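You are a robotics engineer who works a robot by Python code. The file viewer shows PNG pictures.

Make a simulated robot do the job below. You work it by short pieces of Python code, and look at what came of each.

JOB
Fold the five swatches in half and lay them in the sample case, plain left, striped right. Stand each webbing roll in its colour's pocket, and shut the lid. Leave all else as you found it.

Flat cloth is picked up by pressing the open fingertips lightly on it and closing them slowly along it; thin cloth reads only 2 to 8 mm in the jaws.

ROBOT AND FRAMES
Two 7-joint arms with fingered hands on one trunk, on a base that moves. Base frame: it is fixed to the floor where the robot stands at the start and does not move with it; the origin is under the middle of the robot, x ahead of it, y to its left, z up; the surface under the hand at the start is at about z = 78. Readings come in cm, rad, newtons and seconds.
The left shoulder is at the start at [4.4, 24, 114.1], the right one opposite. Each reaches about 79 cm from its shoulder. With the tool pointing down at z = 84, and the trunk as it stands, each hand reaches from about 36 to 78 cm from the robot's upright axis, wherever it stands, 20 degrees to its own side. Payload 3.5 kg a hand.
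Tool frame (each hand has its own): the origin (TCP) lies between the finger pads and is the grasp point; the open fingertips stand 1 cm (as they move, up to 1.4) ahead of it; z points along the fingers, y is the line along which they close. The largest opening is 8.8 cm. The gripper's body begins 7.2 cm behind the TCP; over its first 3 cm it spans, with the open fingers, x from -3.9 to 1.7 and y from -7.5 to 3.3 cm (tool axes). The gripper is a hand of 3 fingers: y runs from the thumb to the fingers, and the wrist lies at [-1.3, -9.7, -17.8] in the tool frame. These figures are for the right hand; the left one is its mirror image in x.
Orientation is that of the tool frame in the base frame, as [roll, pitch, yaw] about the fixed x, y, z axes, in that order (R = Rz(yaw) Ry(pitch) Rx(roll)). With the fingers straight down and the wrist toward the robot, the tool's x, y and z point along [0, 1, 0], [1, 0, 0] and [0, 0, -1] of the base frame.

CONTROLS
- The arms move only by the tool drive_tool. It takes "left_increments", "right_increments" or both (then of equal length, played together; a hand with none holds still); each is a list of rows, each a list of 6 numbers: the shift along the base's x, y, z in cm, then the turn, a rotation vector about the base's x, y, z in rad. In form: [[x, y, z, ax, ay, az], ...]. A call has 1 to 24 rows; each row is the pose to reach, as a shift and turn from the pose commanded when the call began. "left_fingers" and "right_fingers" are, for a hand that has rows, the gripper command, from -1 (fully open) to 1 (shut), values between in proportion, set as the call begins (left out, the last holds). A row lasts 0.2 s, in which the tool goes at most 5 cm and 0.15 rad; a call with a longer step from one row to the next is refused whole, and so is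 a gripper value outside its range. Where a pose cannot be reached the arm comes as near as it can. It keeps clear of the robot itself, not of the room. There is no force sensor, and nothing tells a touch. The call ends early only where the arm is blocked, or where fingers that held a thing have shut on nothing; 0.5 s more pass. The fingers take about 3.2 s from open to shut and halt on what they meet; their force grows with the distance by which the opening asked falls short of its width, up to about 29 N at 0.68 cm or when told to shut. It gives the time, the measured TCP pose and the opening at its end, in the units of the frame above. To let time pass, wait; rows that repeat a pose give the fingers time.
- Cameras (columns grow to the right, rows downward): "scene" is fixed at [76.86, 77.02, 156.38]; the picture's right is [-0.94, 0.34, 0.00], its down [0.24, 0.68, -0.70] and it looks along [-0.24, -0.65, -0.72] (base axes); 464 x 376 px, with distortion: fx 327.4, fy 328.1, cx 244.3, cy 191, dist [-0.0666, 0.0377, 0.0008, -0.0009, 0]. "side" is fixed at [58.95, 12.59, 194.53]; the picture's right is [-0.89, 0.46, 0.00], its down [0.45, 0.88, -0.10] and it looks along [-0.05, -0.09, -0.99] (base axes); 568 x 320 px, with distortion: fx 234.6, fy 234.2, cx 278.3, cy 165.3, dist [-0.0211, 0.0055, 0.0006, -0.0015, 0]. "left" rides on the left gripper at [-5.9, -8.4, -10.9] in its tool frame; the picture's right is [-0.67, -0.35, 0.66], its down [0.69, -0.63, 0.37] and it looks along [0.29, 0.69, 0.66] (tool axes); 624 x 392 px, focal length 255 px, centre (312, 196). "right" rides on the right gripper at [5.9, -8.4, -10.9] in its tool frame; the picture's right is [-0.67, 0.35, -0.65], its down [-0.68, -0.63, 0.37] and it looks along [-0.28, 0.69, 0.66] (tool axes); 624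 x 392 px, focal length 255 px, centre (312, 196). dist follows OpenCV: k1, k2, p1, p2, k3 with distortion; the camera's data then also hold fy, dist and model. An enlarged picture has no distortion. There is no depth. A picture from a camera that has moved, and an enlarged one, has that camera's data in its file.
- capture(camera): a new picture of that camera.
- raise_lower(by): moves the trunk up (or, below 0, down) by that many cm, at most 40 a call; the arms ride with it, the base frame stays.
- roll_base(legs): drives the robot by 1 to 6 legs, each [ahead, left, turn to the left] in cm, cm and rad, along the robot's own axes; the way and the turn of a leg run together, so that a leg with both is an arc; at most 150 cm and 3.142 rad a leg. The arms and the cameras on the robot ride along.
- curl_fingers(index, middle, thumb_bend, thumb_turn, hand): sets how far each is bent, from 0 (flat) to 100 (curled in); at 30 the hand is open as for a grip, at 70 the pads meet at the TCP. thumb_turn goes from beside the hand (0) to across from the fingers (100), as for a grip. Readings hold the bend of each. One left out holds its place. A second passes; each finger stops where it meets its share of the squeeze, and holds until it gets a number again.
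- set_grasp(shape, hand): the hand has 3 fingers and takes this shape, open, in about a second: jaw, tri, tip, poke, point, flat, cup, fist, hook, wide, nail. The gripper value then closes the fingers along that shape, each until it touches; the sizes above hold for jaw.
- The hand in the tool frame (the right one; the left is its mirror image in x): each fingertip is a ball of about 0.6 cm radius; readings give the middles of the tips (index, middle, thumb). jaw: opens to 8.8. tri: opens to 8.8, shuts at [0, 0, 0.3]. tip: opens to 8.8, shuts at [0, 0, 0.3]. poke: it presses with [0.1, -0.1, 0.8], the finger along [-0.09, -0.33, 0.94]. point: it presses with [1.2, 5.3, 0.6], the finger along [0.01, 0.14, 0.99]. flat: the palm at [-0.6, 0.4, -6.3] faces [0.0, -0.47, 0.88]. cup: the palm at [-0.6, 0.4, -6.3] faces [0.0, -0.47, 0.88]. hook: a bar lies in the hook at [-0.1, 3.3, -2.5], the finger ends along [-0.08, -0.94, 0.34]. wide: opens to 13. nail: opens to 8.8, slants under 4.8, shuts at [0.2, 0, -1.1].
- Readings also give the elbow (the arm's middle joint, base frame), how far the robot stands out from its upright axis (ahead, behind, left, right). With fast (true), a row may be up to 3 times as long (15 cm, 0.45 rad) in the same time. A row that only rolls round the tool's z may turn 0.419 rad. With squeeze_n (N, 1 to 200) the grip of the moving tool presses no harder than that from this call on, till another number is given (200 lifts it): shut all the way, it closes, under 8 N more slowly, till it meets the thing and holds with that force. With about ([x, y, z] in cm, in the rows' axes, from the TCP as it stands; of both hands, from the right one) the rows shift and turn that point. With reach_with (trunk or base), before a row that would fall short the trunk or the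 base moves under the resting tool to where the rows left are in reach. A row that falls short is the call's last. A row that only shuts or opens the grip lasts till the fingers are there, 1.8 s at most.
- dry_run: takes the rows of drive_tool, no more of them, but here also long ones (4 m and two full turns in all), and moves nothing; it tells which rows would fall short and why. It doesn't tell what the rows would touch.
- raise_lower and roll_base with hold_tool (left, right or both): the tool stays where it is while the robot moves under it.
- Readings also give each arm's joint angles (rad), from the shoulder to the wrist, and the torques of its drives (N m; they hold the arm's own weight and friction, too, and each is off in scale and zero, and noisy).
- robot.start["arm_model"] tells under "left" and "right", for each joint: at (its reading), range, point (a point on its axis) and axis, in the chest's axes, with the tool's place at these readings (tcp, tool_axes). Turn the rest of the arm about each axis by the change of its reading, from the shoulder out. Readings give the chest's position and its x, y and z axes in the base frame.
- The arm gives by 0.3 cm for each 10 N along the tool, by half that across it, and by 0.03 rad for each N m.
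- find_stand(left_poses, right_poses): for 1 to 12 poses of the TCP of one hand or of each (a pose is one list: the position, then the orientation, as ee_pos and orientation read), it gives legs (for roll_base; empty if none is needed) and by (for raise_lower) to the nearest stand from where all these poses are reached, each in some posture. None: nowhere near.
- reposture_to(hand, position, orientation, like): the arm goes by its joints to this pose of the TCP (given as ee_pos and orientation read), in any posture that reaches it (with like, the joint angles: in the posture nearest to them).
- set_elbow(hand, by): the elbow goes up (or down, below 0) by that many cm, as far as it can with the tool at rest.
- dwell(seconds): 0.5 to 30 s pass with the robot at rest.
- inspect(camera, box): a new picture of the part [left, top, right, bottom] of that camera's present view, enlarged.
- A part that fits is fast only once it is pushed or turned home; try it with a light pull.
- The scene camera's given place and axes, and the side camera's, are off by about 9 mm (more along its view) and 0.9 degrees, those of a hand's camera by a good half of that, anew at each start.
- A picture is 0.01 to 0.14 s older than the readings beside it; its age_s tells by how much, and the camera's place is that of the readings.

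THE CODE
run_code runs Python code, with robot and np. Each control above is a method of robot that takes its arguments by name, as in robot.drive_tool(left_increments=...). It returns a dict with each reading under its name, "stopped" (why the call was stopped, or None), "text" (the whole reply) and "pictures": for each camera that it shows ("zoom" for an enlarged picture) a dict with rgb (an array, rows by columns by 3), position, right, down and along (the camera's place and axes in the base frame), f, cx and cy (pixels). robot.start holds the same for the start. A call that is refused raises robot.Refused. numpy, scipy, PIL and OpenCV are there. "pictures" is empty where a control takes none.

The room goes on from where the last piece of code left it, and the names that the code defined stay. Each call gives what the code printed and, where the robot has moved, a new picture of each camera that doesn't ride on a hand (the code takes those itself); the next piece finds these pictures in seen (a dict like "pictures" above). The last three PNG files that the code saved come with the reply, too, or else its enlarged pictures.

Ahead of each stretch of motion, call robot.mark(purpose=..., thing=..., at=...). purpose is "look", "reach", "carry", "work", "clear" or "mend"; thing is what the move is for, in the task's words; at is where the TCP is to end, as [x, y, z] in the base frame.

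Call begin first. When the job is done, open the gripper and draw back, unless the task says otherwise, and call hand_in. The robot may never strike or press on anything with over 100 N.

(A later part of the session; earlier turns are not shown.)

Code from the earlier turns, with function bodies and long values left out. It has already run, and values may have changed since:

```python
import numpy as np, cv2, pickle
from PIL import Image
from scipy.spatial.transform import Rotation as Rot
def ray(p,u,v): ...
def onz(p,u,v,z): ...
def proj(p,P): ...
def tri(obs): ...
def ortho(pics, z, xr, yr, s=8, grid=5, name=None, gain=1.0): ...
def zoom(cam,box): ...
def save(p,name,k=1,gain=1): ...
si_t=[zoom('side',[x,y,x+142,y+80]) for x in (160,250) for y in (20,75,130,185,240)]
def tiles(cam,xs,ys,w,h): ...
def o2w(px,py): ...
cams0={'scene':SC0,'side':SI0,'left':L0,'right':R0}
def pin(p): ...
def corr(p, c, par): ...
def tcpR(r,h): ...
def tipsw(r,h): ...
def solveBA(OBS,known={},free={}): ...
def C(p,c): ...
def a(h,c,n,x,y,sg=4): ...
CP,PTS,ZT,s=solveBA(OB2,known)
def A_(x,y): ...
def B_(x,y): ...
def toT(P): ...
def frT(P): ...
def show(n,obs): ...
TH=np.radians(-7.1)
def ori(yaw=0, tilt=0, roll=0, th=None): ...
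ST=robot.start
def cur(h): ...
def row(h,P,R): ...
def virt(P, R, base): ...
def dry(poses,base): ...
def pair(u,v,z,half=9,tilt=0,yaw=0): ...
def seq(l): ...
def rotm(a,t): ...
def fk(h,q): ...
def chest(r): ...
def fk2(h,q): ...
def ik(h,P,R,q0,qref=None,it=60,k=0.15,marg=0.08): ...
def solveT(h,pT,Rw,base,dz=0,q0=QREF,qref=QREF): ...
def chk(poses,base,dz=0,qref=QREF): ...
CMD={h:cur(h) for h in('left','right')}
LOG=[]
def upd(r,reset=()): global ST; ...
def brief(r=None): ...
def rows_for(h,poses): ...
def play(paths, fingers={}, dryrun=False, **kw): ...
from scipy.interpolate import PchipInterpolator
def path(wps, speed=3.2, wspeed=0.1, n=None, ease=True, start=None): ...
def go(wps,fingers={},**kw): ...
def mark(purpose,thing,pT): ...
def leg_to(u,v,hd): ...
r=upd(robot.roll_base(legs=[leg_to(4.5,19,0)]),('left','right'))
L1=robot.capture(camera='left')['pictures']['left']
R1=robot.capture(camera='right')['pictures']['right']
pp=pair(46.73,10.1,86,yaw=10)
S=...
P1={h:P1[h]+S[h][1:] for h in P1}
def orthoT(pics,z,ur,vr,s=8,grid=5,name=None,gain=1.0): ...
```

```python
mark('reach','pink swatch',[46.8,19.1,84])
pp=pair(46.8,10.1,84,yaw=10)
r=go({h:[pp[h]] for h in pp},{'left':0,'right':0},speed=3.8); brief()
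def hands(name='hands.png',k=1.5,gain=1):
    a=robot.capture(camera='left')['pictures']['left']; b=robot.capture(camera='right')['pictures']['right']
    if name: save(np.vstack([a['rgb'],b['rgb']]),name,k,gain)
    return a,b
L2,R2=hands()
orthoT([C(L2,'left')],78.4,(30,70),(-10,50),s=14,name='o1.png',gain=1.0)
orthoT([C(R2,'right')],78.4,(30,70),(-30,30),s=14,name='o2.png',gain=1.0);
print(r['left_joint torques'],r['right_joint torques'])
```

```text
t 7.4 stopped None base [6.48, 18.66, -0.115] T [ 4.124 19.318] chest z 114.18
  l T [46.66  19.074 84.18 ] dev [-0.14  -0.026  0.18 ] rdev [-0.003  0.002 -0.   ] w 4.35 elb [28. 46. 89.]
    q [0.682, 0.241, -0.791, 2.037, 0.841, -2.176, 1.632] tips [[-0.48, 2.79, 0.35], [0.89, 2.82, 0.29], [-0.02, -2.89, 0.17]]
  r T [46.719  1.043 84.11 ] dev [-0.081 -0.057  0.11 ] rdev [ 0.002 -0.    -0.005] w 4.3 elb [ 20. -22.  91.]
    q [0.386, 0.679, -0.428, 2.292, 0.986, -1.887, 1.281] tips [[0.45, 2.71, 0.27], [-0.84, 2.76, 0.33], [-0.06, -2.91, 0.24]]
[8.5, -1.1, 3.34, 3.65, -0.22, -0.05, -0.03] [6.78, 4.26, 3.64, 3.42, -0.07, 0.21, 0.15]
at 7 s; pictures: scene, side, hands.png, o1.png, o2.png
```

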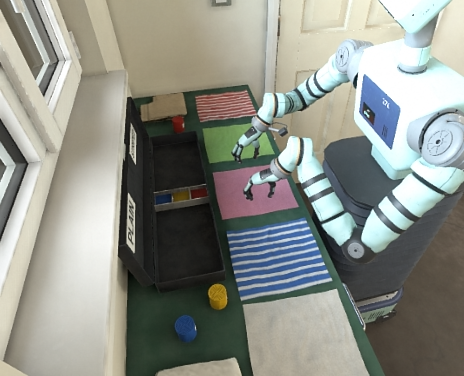

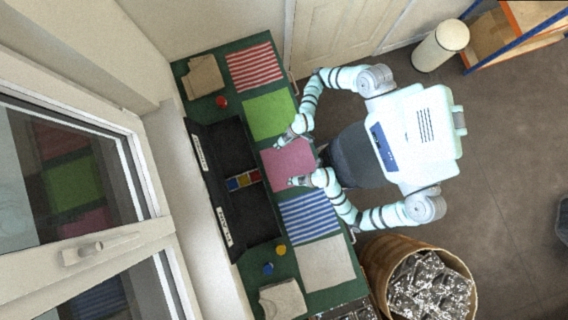

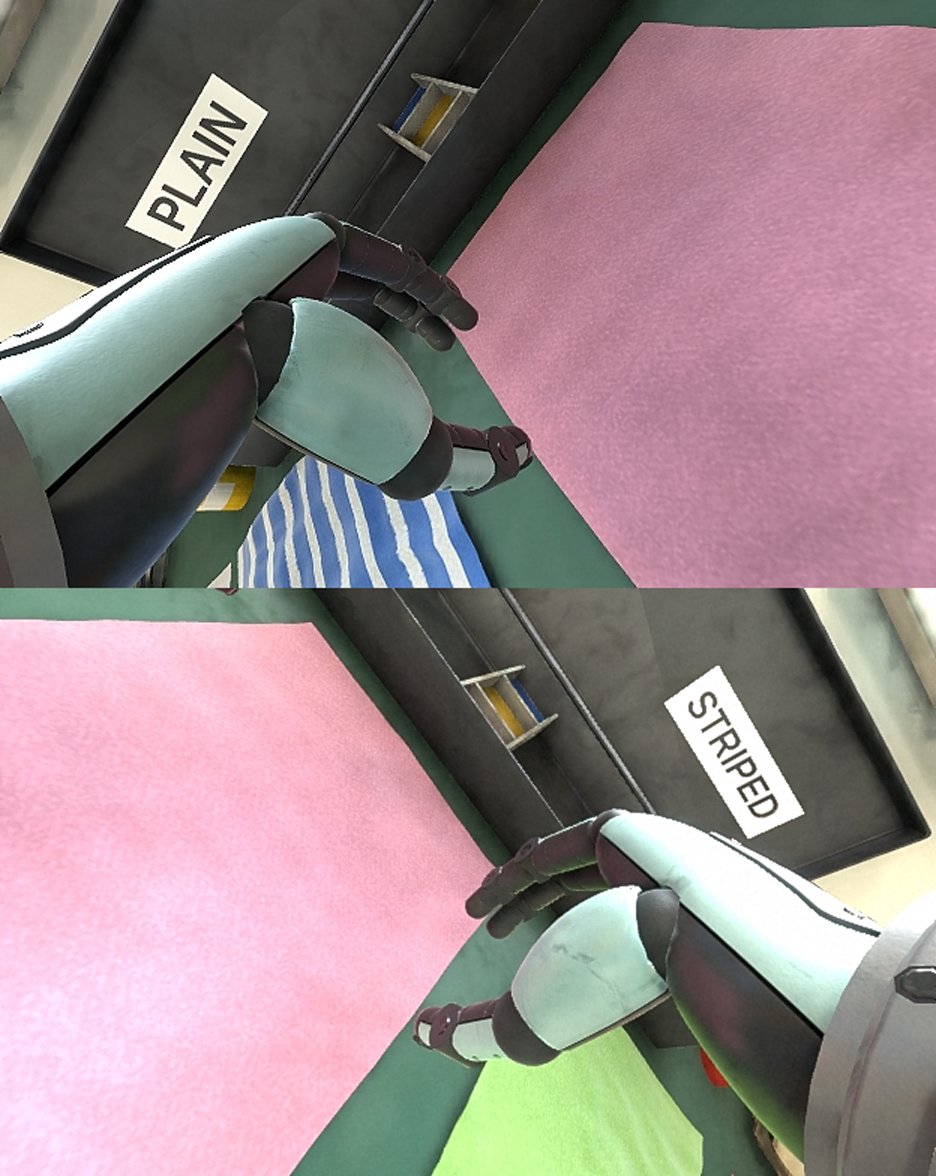

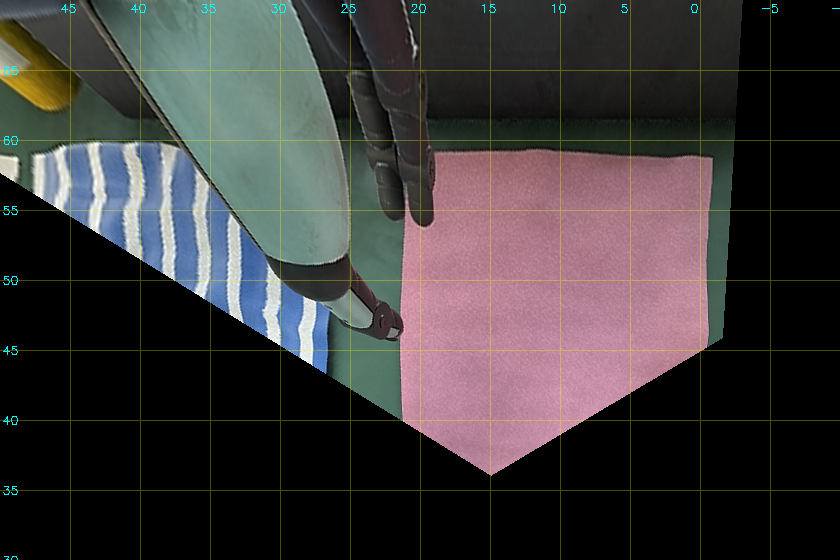

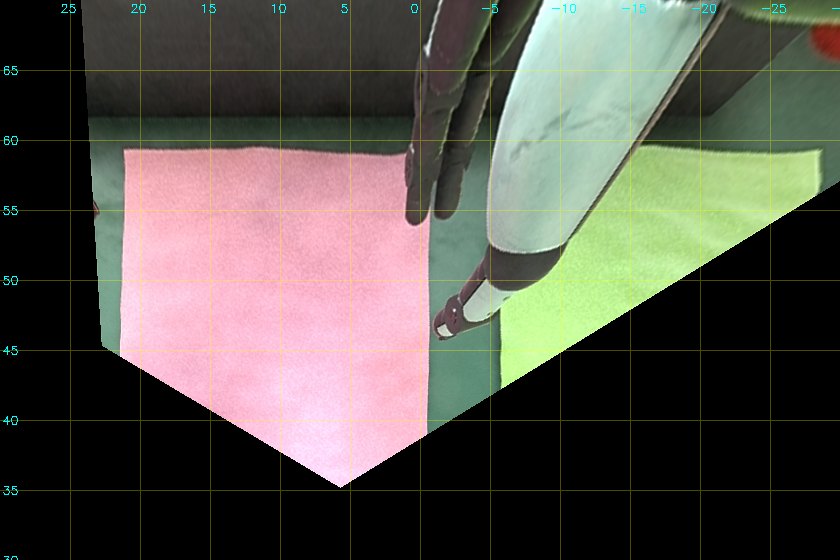

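```python
def force(h,r,r0):
    q=r[h+'_joint angles']; p,R,pts,axs=fk2(h,q); _,cr=chest(r)
    J=np.cross(axs,(p-pts)/100)  # 7x3
    dt=np.array(r[h+'_joint torques'])-np.array(r0[h+'_joint torques'])
    w=np.array([1,1,1,1,3,3,3.])
    F=np.linalg.lstsq(J*w[:,None],-dt*w,rcond=None)[0]
    return toT(cr@F)
def touch(r,r0):
    for h in('left','right'):
        print(' ',h[0],'cmd z %.2f'%CMD[h][0][2],'z',r[h+'_ee_pos'][2],'F',np.round(force(h,r,r0),1),'rdev',toT(Rot.from_matrix(tcpR(r,h)@CMD[h][1].T).as_rotvec()),'tipz',np.round(tipsw(r,h)[:,2],2),'w',r[h+'_grip_width'],r[h+'_joint torques'])
mark('reach','pink swatch',[46.8,19.2,79.1])
pp=pair(46.88,10.33,79.7,half=8.9,yaw=10)
r0=go({h:[pp[h]] for h in pp},speed=1.5); touch(r0,r0)
pp=pair(46.88,10.33,79.3,half=8.9,yaw=10)
r1=go({h:[pp[h]] for h in pp},n=2); touch(r1,r0)
def tipzoom(name='tips.png',w=208,gain=1.3,off=(0,0)):
    ims=[]
    for h in('left','right'):
        p=robot.capture(camera=h)['pictures'][h]
        uv=proj(C(p,h),tipsw(ST,h)[[0,2]].mean(0)); hh=w*392/624
        x=np.clip(uv[0]-w/2,0,624-w); y=np.clip(uv[1]-hh/2,0,392-hh)
        ims.append(zoom(h,[x,y,x+w,y+hh])['rgb'][:388])
    save(np.hstack(ims),name,1.3,gain)
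tipzoom()
```

```text
l cmd z 79.70 z 79.85 F [0. 0. 0.] rdev [-0.002  0.002  0.002] tipz [79.5  79.55 79.68] w 4.35 [9.06, -0.76, 3.63, 3.95, -0.25, -0.05, -0.04]
  r cmd z 79.70 z 79.76 F [0. 0. 0.] rdev [ 0.002 -0.    -0.005] tipz [79.49 79.43 79.52] w 4.3 [5.79, 3.14, 3.64, 4.5, -0.13, 0.28, 0.12]
  l cmd z 79.30 z 79.49 F [-0.1 -0.3  0.7] rdev [-0.002  0.002 -0.   ] tipz [79.14 79.19 79.32] w 4.35 [8.5, -0.33, 3.88, 3.88, -0.25, -0.03, -0.04]
  r cmd z 79.30 z 79.41 F [-1.2 -0.   0.8] rdev [ 0.002 -0.    -0.005] tipz [79.14 79.08 79.17] w 4.3 [6.22, 3.22, 3.79, 4.01, -0.17, 0.22, 0.11]
at 10 s; pictures: scene, side, tips.png
```

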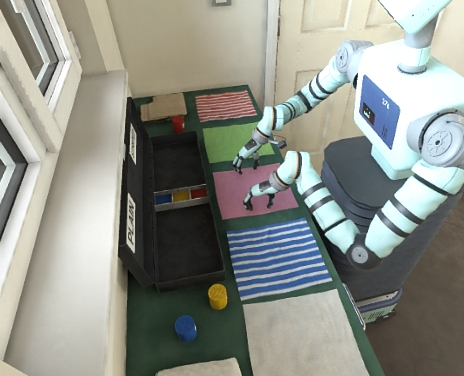

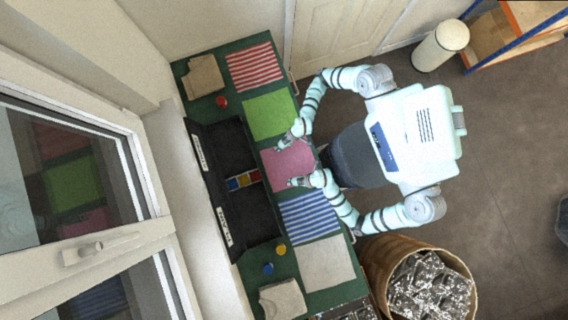

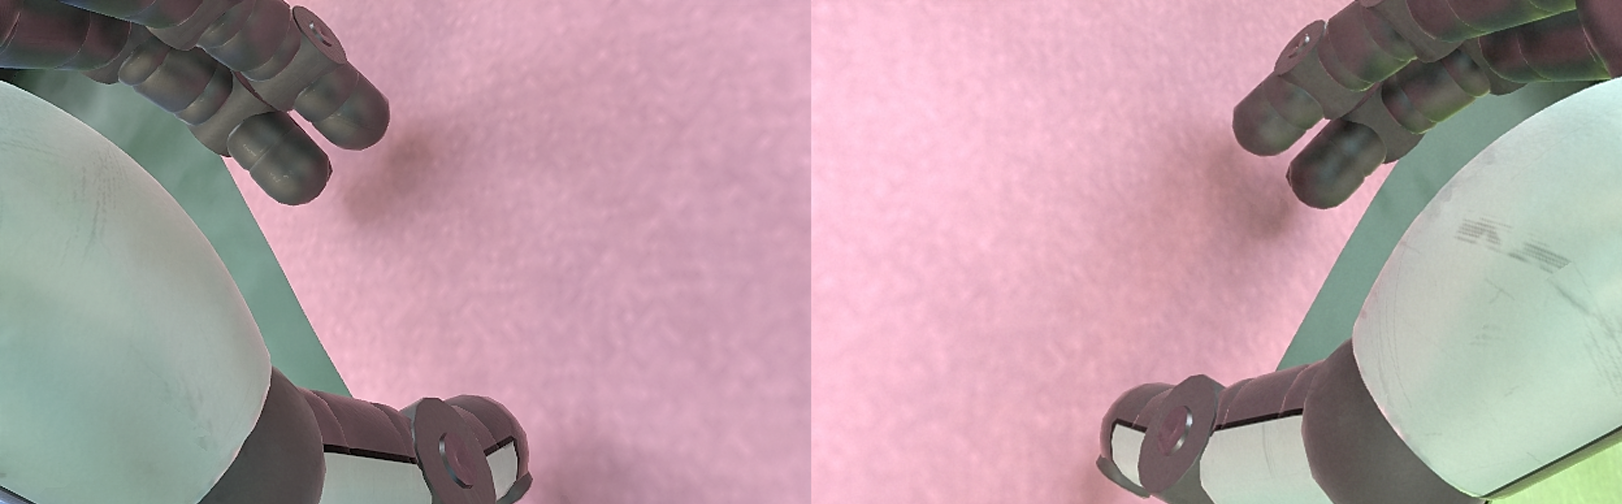

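```python
def avg(n=8):
    rs=[robot.capture(camera='scene') for i in range(n)]
    r=dict(rs[-1])
    for h in('left','right'):
        r[h+'_joint torques']=np.round(np.mean([x[h+'_joint torques'] for x in rs],0),2)
    r['sd']=np.std([x['left_joint torques'] for x in rs],0)
    return r
ra=avg(); print(ra['sd'],ra['clock'])
pp=pair(46.88,10.33,78.8,half=8.9,yaw=10); pp['left'][0][2]-=0.07
r1=go({h:[pp[h]] for h in pp},n=2); rb=avg(); touch(rb,ra)
tipzoom()
```

```text
Traceback (most recent call last):
  File "code17", line 9, in <module>
    ra=avg(); print(ra['sd'],ra['clock'])
  File "code17", line 6, in avg
    r[h+'_joint torques']=np.round(np.mean([x[h+'_joint torques'] for x in rs],0),2)
                                            ~^^^^^^^^^^^^^^^^^^^^
KeyError: 'left_joint torques'
at 10 s; pictures: none, as the robot has not moved
```

```python
pp=pair(46.88,10.33,78.8,half=8.9,yaw=10); pp['left'][0][2]-=0.07
r2=go({h:[pp[h]] for h in pp},n=2); touch(r2,r1); brief()
tipzoom()
```

```text
l cmd z 78.73 z 79.0 F [-0.4  1.1  3.3] rdev [-0.002  0.001  0.002] tipz [78.71 78.71 78.83] w 4.35 [7.47, -0.7, 2.76, 3.04, -0.08, 0.06, -0.07]
  r cmd z 78.80 z 79.06 F [0.1 0.2 3.3] rdev [ 0.002 -0.001 -0.005] tipz [78.8  78.73 78.82] w 4.3 [4.7, 3.8, 2.86, 3.21, -0.1, 0.16, 0.05]
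t 10.3 stopped None base [6.48, 18.66, -0.115] T [ 4.124 19.318] chest z 114.12
  l T [46.752 19.226 79.   ] dev [-0.128 -0.004  0.27 ] rdev [-0.002  0.001  0.002] w 4.35 elb [27. 48. 89.]
    q [0.663, 0.312, -0.901, 1.95, 0.7, -1.934, 1.597] tips [[-0.5, 2.74, 0.29], [0.89, 2.82, 0.29], [-0.02, -2.89, 0.17]]
  r T [46.763  1.34  79.06 ] dev [-0.117 -0.09   0.26 ] rdev [ 0.002 -0.001 -0.005] w 4.3 elb [ 18. -22.  90.]
    q [0.316, 0.658, -0.497, 2.192, 0.794, -1.677, 1.18] tips [[0.45, 2.71, 0.27], [-0.84, 2.76, 0.33], [-0.06, -2.91, 0.24]]
at 10 s; pictures: scene, side, tips.png
```

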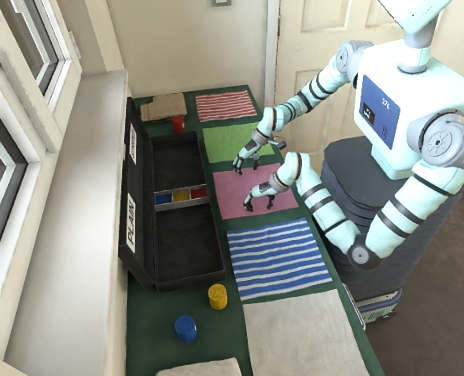

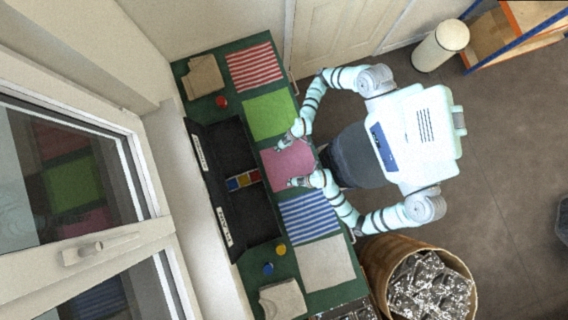

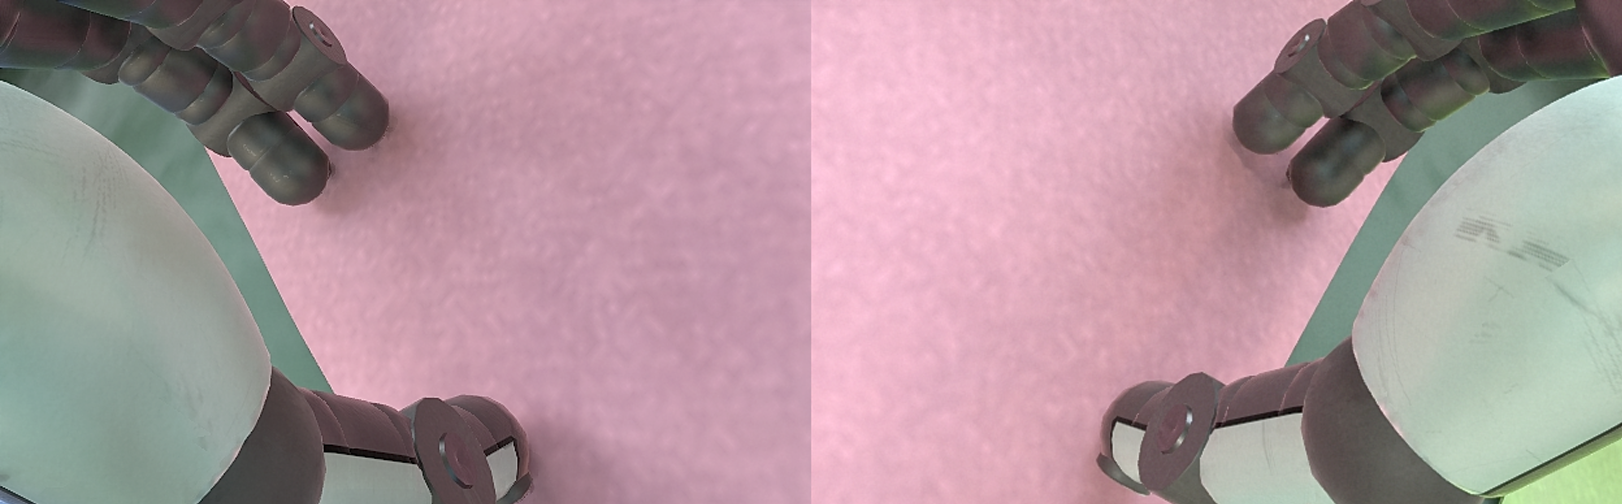

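```python
mark('work','pink swatch',[46.8,19.2,78.9])
rows={h:[(toT(CMD[h][0])+[0,0,-0.08*min(1,(i+1)/2)],CMD[h][1]) for i in range(9)] for h in CMD}
r3=play(rows,{'left':1,'right':1}); touch(r3,r1); brief()
tipzoom(w=312)
z=zoom('scene',[205,130,321,224]); save(z,'a.png',2)
```

```text
STOPPED stopped in row 1 (right hand): the held thing left the tool; the commanded pose is now the measured one
clock: 12.8
left_ee_pos: [48.8, 13.3, 78.85]
left_orientation: [-3.14, 0.002, 1.272]
left_grip_width: 1.36
left_shape: jaw
left_bend: [71.0, 73.0, 81.0, 100.0]
left_fingertips: [[-0.42, 0.91, -0.03], [0.84, -0.14, -0.08], [-0.26, 0.41, -0.52]]
left_joint angles: [0.663, 0.312, -0.902, 1.946, 0.698, -1.929, 1.595]
left_joint torques: [8.28, -0.12, 3.61, 4.06, -0.27, -0.03, -0.04]
left_elbow: [32.7, 44.2, 89.0]
right_ee_pos: [46.59, -4.44, 78.92]
right_orientation: [-3.142, -0.002, 1.616]
right_grip_width: 0.44
right_shape: jaw
right_bend: [75.0, 71.0, 66.0, 100.0]
right_fingertips: [[0.41, -0.9
  l cmd z 78.65 z 78.85 F [ 0.4 -0.3 -0. ] rdev [-0.002  0.002 -0.   ] tipz [78.88 78.93 79.37] w 1.36 [8.28, -0.12, 3.61, 4.06, -0.27, -0.03, -0.04]
  r cmd z 78.72 z 78.92 F [ 1.6  0.5 -0.6] rdev [ 0.002 -0.    -0.005] tipz [79.12 78.81 79.28] w 0.44 [5.66, 3.75, 3.45, 4.37, -0.12, 0.22, 0.12]
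t 12.8 stopped stopped in row 1 (right hand): the held thing left the tool; the commanded pose is now the measured one base [6.48, 18.66, -0.115] T [ 4.124 19.318] chest z 114.11
  l T [46.782 19.23  78.85 ] dev [-0.098 -0.     0.2  ] rdev [-0.002  0.002 -0.   ] w 1.36 elb [27. 48. 89.]
    q [0.663, 0.312, -0.902, 1.946, 0.698, -1.929, 1.595] tips [[-0.42, 0.91, -0.03], [0.84, -0.14, -0.08], [-0.26, 0.41, -0.52]]
  r T [46.782  1.353 78.92 ] dev [-0.098 -0.077  0.2  ] rdev [ 0.002 -0.    -0.005] w 0.44 elb [ 18. -22.  90.]
    q [0.316, 0.658, -0.499, 2.19, 0.791, -1.674, 1.18] tips [[0.41, -0.97, -0.2], [-0.86, 0.59, 0.11], [-0.43, -0.2, -0.36]]
at 13 s; pictures: scene, side, tips.png, a.png
```

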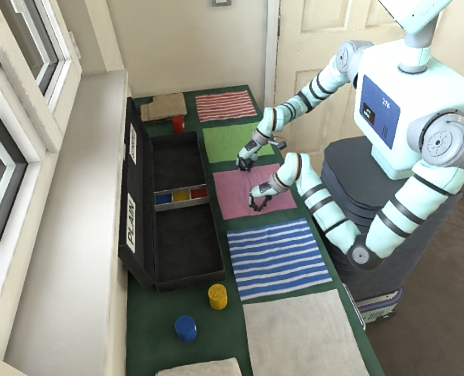

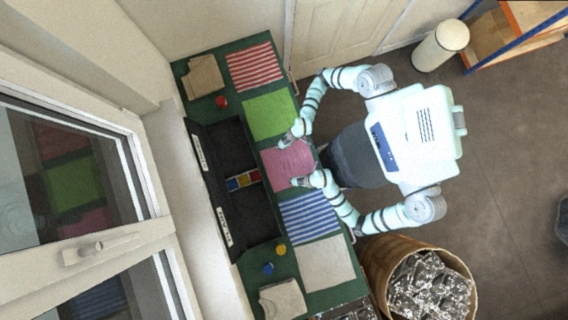

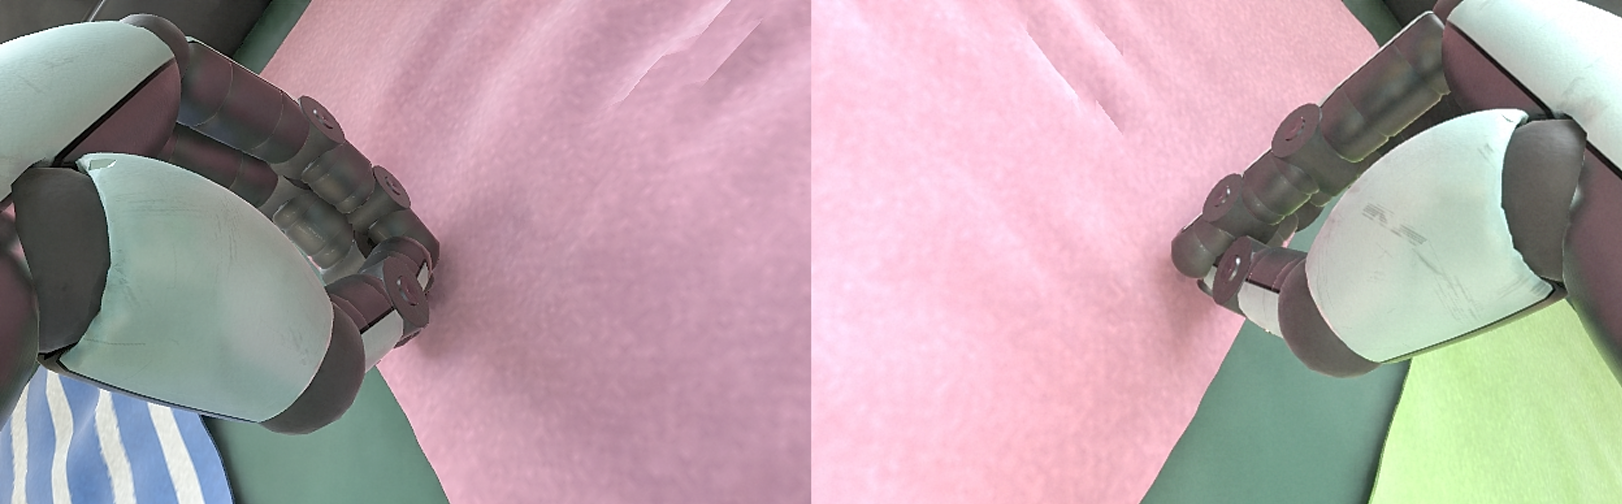

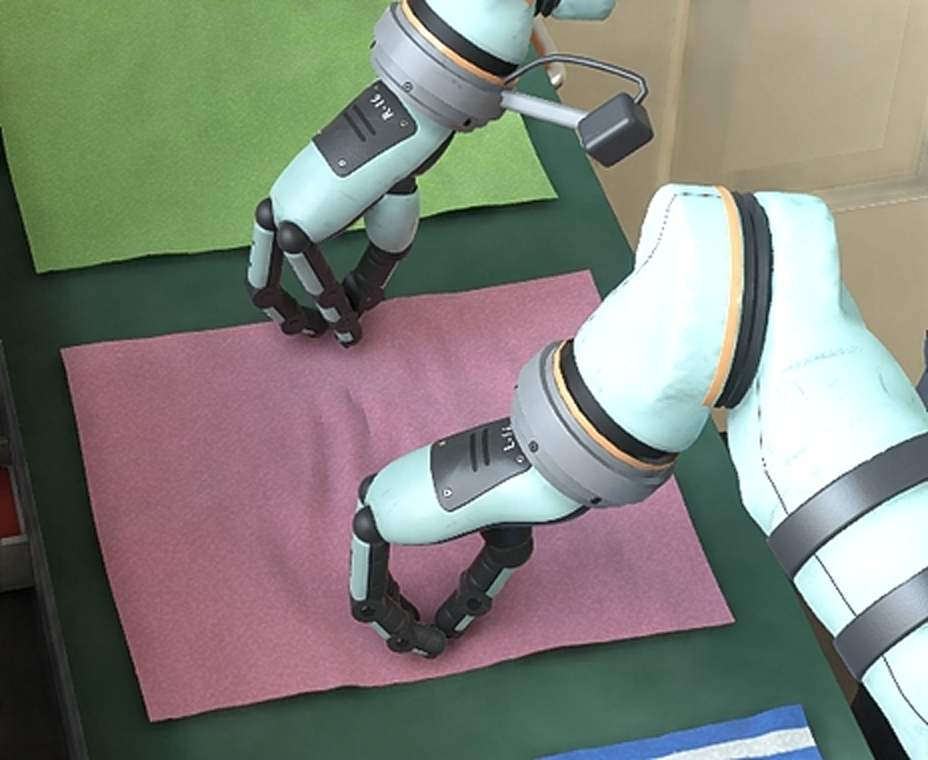

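```python
for h in CMD: CMD[h]=cur(h)
print(r3['text'][-900:])
def cam_tiles(cam,z,ur,vr,nx=1):
    P=np.array([frT([u,v,z]) for u in ur for v in vr]); uv=proj(C(cams0[cam],cam),P)
    h,w=cams0[cam]['rgb'].shape[:2]
    lo=np.clip(uv.min(0)-3,0,[w,h]); hi=np.clip(uv.max(0)+3,0,[w,h])
    return [C(zoom(cam,[lo[0],lo[1],hi[0],hi[1]]),cam)]
def topview(ur,vr,z=78.2,s=18,name='top.png',gain=1.2,cams=('scene','side'),grid=2):
    ims=[]
    for c in cams:
        t=cam_tiles(c,z,ur,vr) if c in('scene','side') else [C(robot.capture(camera=c)['pictures'][c],c)]
        orthoT(t,z,ur,vr,s=s,grid=grid,name='tmp.jpg',gain=gain); ims.append(np.array(Image.open('tmp.jpg')))
    save(np.hstack(ims),name)
topview((31,63),(-5,25),s=22)
```

```text
.0]
right_ee_pos: [46.59, -4.44, 78.92]
right_orientation: [-3.142, -0.002, 1.616]
right_grip_width: 0.44
right_shape: jaw
right_bend: [75.0, 71.0, 66.0, 100.0]
right_fingertips: [[0.41, -0.97, -0.2], [-0.86, 0.59, 0.11], [-0.43, -0.2, -0.36]]
right_joint angles: [0.316, 0.658, -0.499, 2.19, 0.791, -1.674, 1.18]
right_joint torques: [5.66, 3.75, 3.45, 4.37, -0.12, 0.22, 0.12]
right_elbow: [15.2, -23.7, 89.6]
left joints allow a turn about the tool's z of: [5.411, -0.698]
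right joints allow a turn about the tool's z of: [1.222, -5.061]
trunk travel left (down, up): [-21.8, 23.6]
robot x, y, heading: [6.48, 18.66, -0.115]
stands out: [47.0, 26.0, 35.0, 48.0]
chest position: [7.98, 18.05, 114.11]
chest axes: [[0.9816, -0.1174, -0.1503], [0.1188, 0.9929, 0.0006], [0.1492, -0.0185, 0.9886]]
stopped in row 1 (right hand): the held thing left the tool; the commanded pose is now the measured one
at 13 s; pictures: top.png
```

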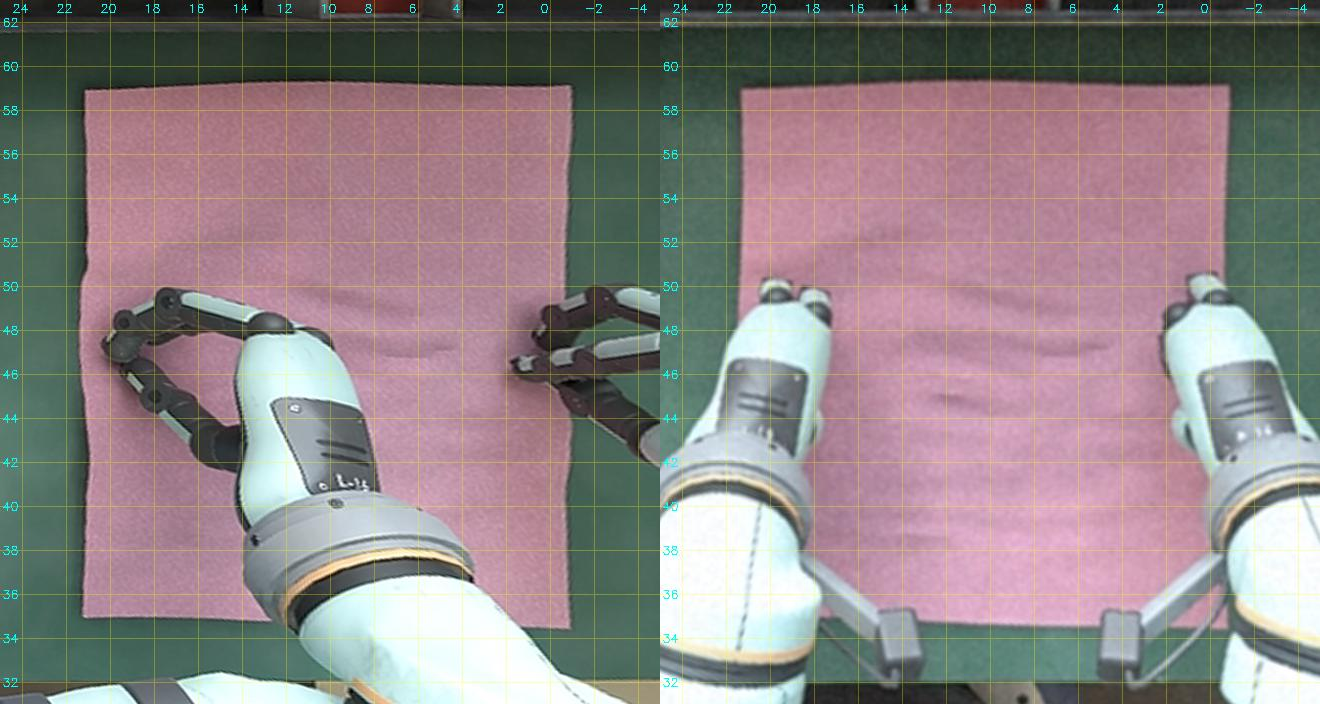

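```python
mark('mend','pink swatch',[46.9,19.1,78.8])
up=pair(46.95,10.3,80.2,half=8.8,yaw=4,tilt=0.9)
P=path({h:[up[h]] for h in up},n=3)
dn=pair(46.95,10.3,78.62,half=8.8,yaw=4,tilt=0.9)
P={h:P[h]+[up[h]]*11 for h in P}
r4=play(P,{'left':-1,'right':-1}); touch(r4,r4)
r5=go({h:[dn[h]] for h in dn},n=4); touch(r5,r4); brief()
tipzoom(w=312)
z=zoom('scene',[225,150,295,207]); save(z,'a.png',2,1.3)
```

```text
l cmd z 80.20 z 80.18 F [0. 0. 0.] rdev [ 0.003 -0.002 -0.002] tipz [80.08 79.97 79.92] w 7.99 [8.51, -0.69, 3.17, 3.72, -0.27, -0.04, -0.04]
  r cmd z 80.20 z 80.2 F [0. 0. 0.] rdev [ 0.    -0.002  0.   ] tipz [80.09 79.99 79.92] w 8.33 [6.2, 3.04, 3.28, 4.18, -0.14, 0.23, 0.11]
  l cmd z 78.62 z 78.87 F [0.4 0.4 5.5] rdev [ 0.003 -0.005 -0.   ] tipz [78.79 78.67 78.6 ] w 8.02 [6.56, -0.49, 1.9, 1.94, 0.31, -0.04, -0.08]
  r cmd z 78.62 z 78.92 F [ 0.1 -0.1  6.3] rdev [-0.002 -0.005  0.   ] tipz [78.82 78.72 78.63] w 8.75 [4.02, 2.94, 2.06, 2.18, 0.32, -0.06, 0.1]
t 17.4 stopped None base [6.48, 18.66, -0.115] T [ 4.124 19.318] chest z 114.14
  l T [46.918 19.106 78.87 ] dev [-0.032  0.006  0.25 ] rdev [ 0.003 -0.005 -0.   ] w 8.02 elb [26. 46. 88.]
    q [0.641, 0.257, -0.894, 1.922, 0.635, -2.002, 1.682] tips [[-0.46, 4.88, 0.18], [0.86, 4.95, 0.3], [-0.01, -4.98, 0.17]]
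  r T [46.897  1.478 78.92 ] dev [-0.053 -0.022  0.3  ] rdev [-0.002 -0.005  0.   ] w 8.75 elb [ 18. -20.  89.]
    q [0.305, 0.606, -0.504, 2.19, 0.714, -1.735, 1.274] tips [[0.48, 4.98, 0.2], [-0.91, 4.98, 0.3], [-0.07, -5.01, 0.19]]
at 18 s; pictures: scene, side, tips.png, a.png
```

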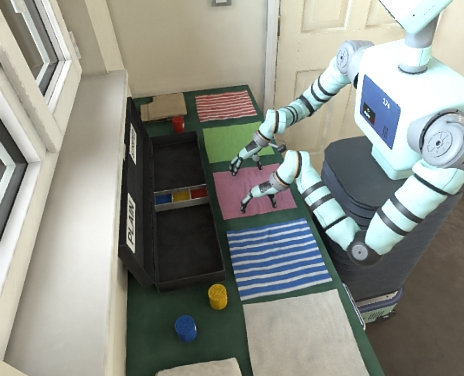

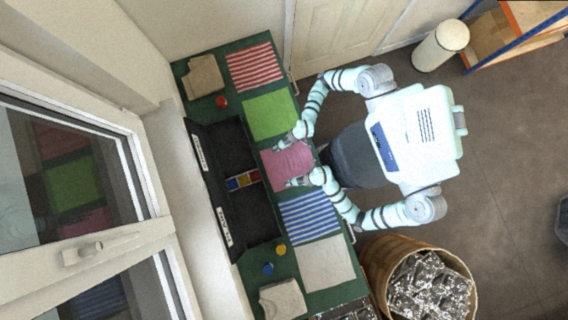

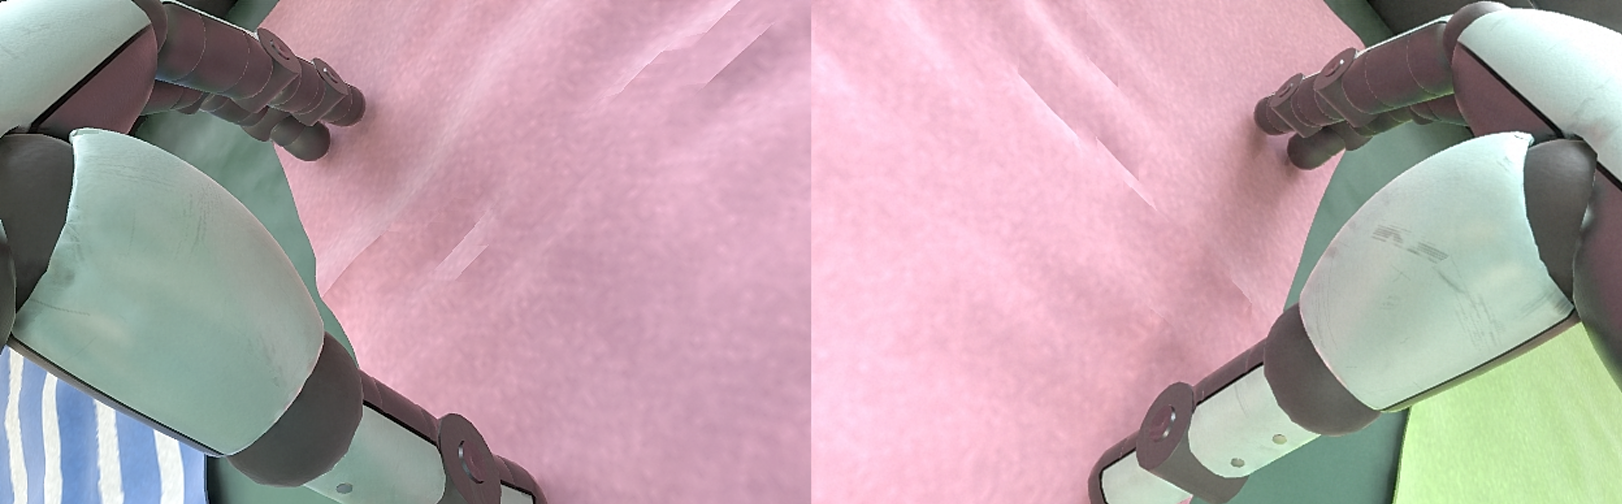

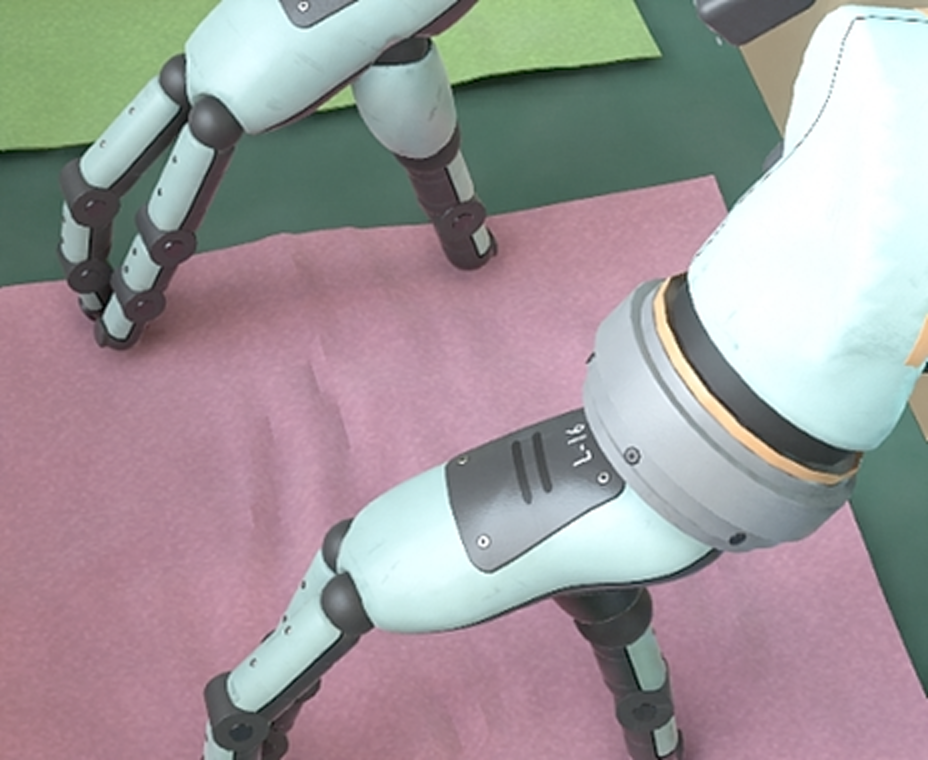

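```python
mark('work','pink swatch',[46.9,19.1,78.8])
dn=pair(46.95,10.3,78.58,half=8.8,yaw=4,tilt=0.3)
r6=go({h:[dn[h]] for h in dn},{'left':-0.5,'right':-0.5},n=3); touch(r6,r4); brief()
tipzoom(w=312)
z=zoom('scene',[205,135,311,221]); save(z,'a.png',2,1.3)
topview((31,63),(-5,25),s=22)
```

```text
l cmd z 78.58 z 79.03 F [ 2.3 -1.   6. ] rdev [-0.005 -0.003 -0.002] tipz [78.64 78.77 78.99] w 3.11 [5.9, 0.26, 1.2, 1.78, 0.52, -0.24, -0.16]
  r cmd z 78.58 z 79.14 F [-11.5  -1.2  13.5] rdev [0.003 0.002 0.003] tipz [78.88 78.83 78.69] w 5.19 [4.95, 3.15, 2.71, -0.04, -0.9, 0.29, 0.11]
t 19.1 stopped None base [6.46, 18.66, -0.115] T [ 4.104 19.315] chest z 114.14
  l T [46.676 19.106 79.03 ] dev [-0.274  0.006  0.45 ] rdev [-0.005 -0.003 -0.002] w 3.11 elb [26. 46. 88.]
    q [0.641, 0.257, -0.881, 1.918, 0.654, -2.0, 1.677] tips [[-0.31, 2.04, 0.41], [0.91, 3.05, 0.28], [-0.01, -1.38, 0.03]]
  r T [46.515  1.551 79.14 ] dev [-0.435  0.051  0.56 ] rdev [0.003 0.002 0.003] w 5.19 elb [ 18. -20.  89.]
    q [0.312, 0.602, -0.497, 2.187, 0.749, -1.759, 1.278] tips [[0.48, 1.91, 0.27], [-0.94, 3.12, 0.32], [-0.03, -2.89, 0.44]]
at 20 s; pictures: scene, side, tips.png, a.png, top.png
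```

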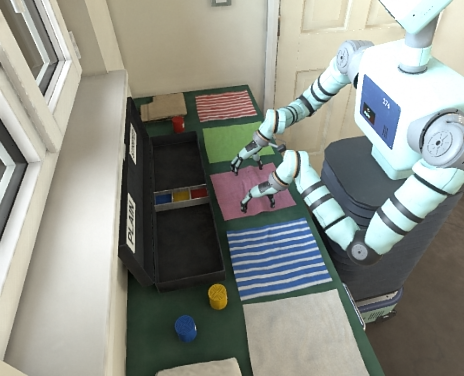

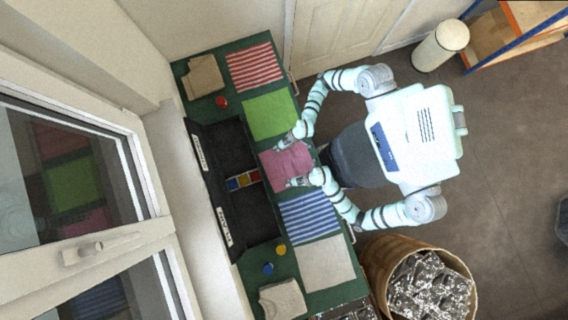

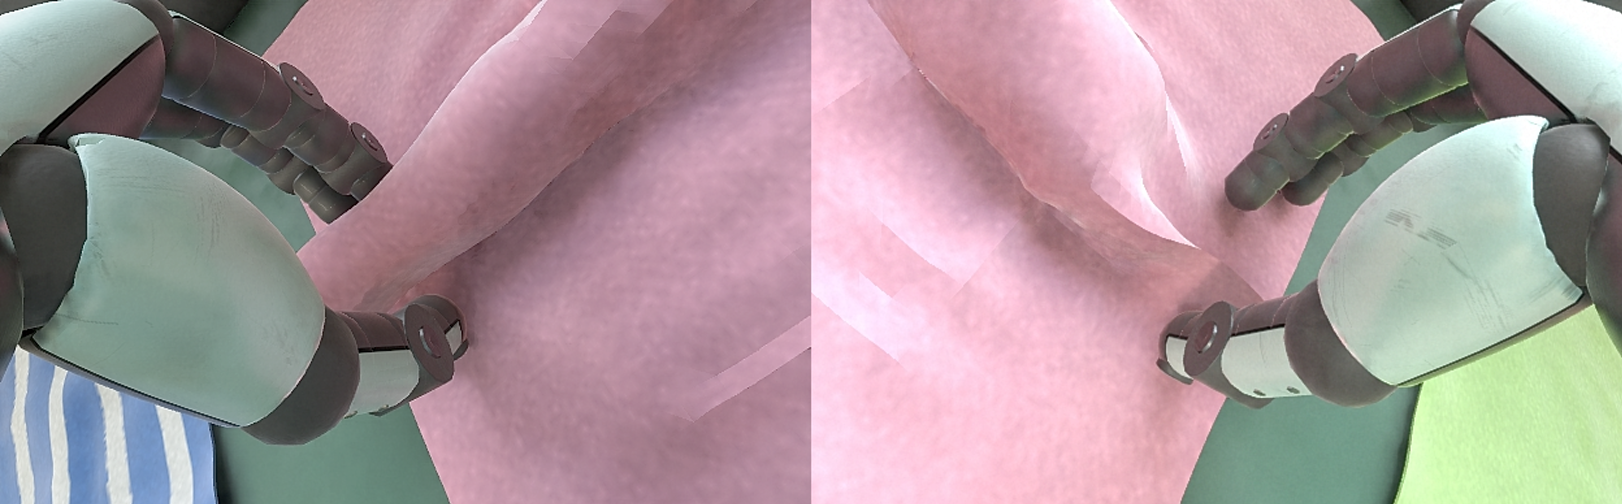

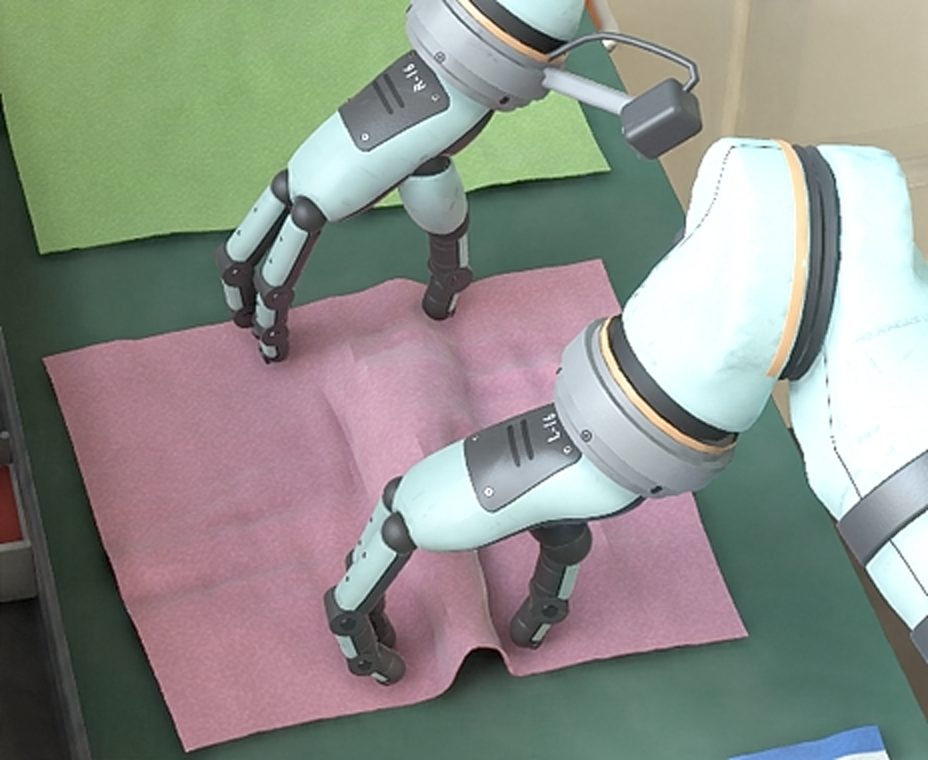

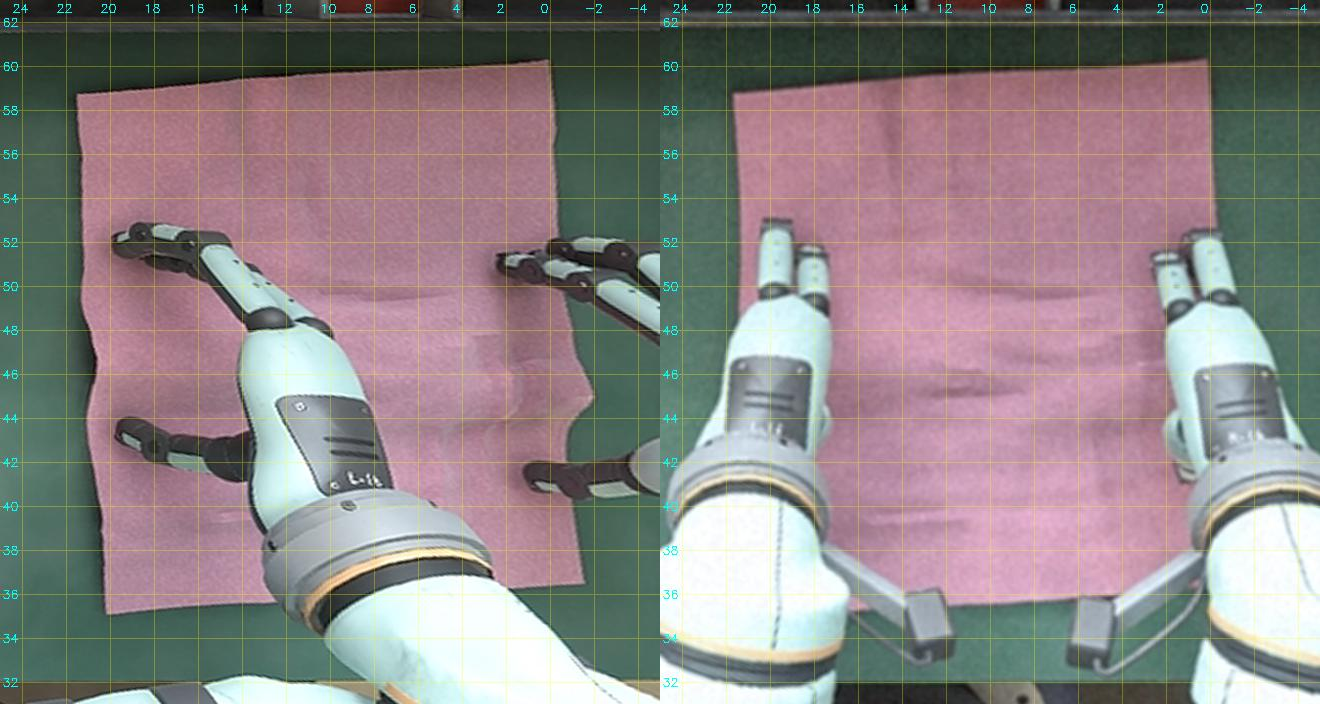

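```python
r7=upd(robot.dwell(seconds=0.5)); touch(r7,r4); brief(); print(r7['left_bend'],r7['right_bend'], r6['left_bend'],r6['right_bend'])
tipzoom(w=312)
z=zoom('scene',[205,135,311,221]); save(z,'a.png',2,1.3)
topview((31,63),(-5,25),s=22)
```

```text
l cmd z 78.58 z 78.99 F [ 0.6  0.7 10. ] rdev [-0.002 -0.005 -0.002] tipz [78.7  78.58 78.72] w 6.4 [4.72, 0.3, 0.38, 1.03, 0.57, 0.06, -0.06]
  r cmd z 78.58 z 79.05 F [-1.3 -0.8 11.2] rdev [ 0.003 -0.008  0.001] tipz [78.78 78.76 78.68] w 6.58 [2.97, 2.9, 1.14, 0.7, 0.53, -0.11, 0.04]
t 21.6 stopped None base [6.48, 18.66, -0.115] T [ 4.124 19.318] chest z 114.13
  l T [46.949 19.099 78.99 ] dev [-0.001 -0.001  0.41 ] rdev [-0.002 -0.005 -0.002] w 6.4 elb [26. 46. 88.]
    q [0.642, 0.255, -0.883, 1.918, 0.651, -2.004, 1.677] tips [[-0.63, 3.9, 0.33], [0.95, 3.68, 0.45], [-0.04, -3.87, 0.23]]
  r T [46.902  1.519 79.05 ] dev [-0.048  0.019  0.47 ] rdev [ 0.003 -0.008  0.001] w 6.58 elb [ 18. -20.  89.]
    q [0.311, 0.604, -0.499, 2.187, 0.73, -1.745, 1.274] tips [[0.44, 3.87, 0.32], [-0.84, 4.02, 0.34], [0.06, -3.79, 0.32]]
[40.0, 42.0, 40.0, 99.0] [40.0, 39.0, 41.0, 99.0] [57.0, 48.0, 61.0, 100.0] [58.0, 47.0, 57.0, 100.0]
at 22 s; pictures: scene, side, tips.png, a.png, top.png
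```

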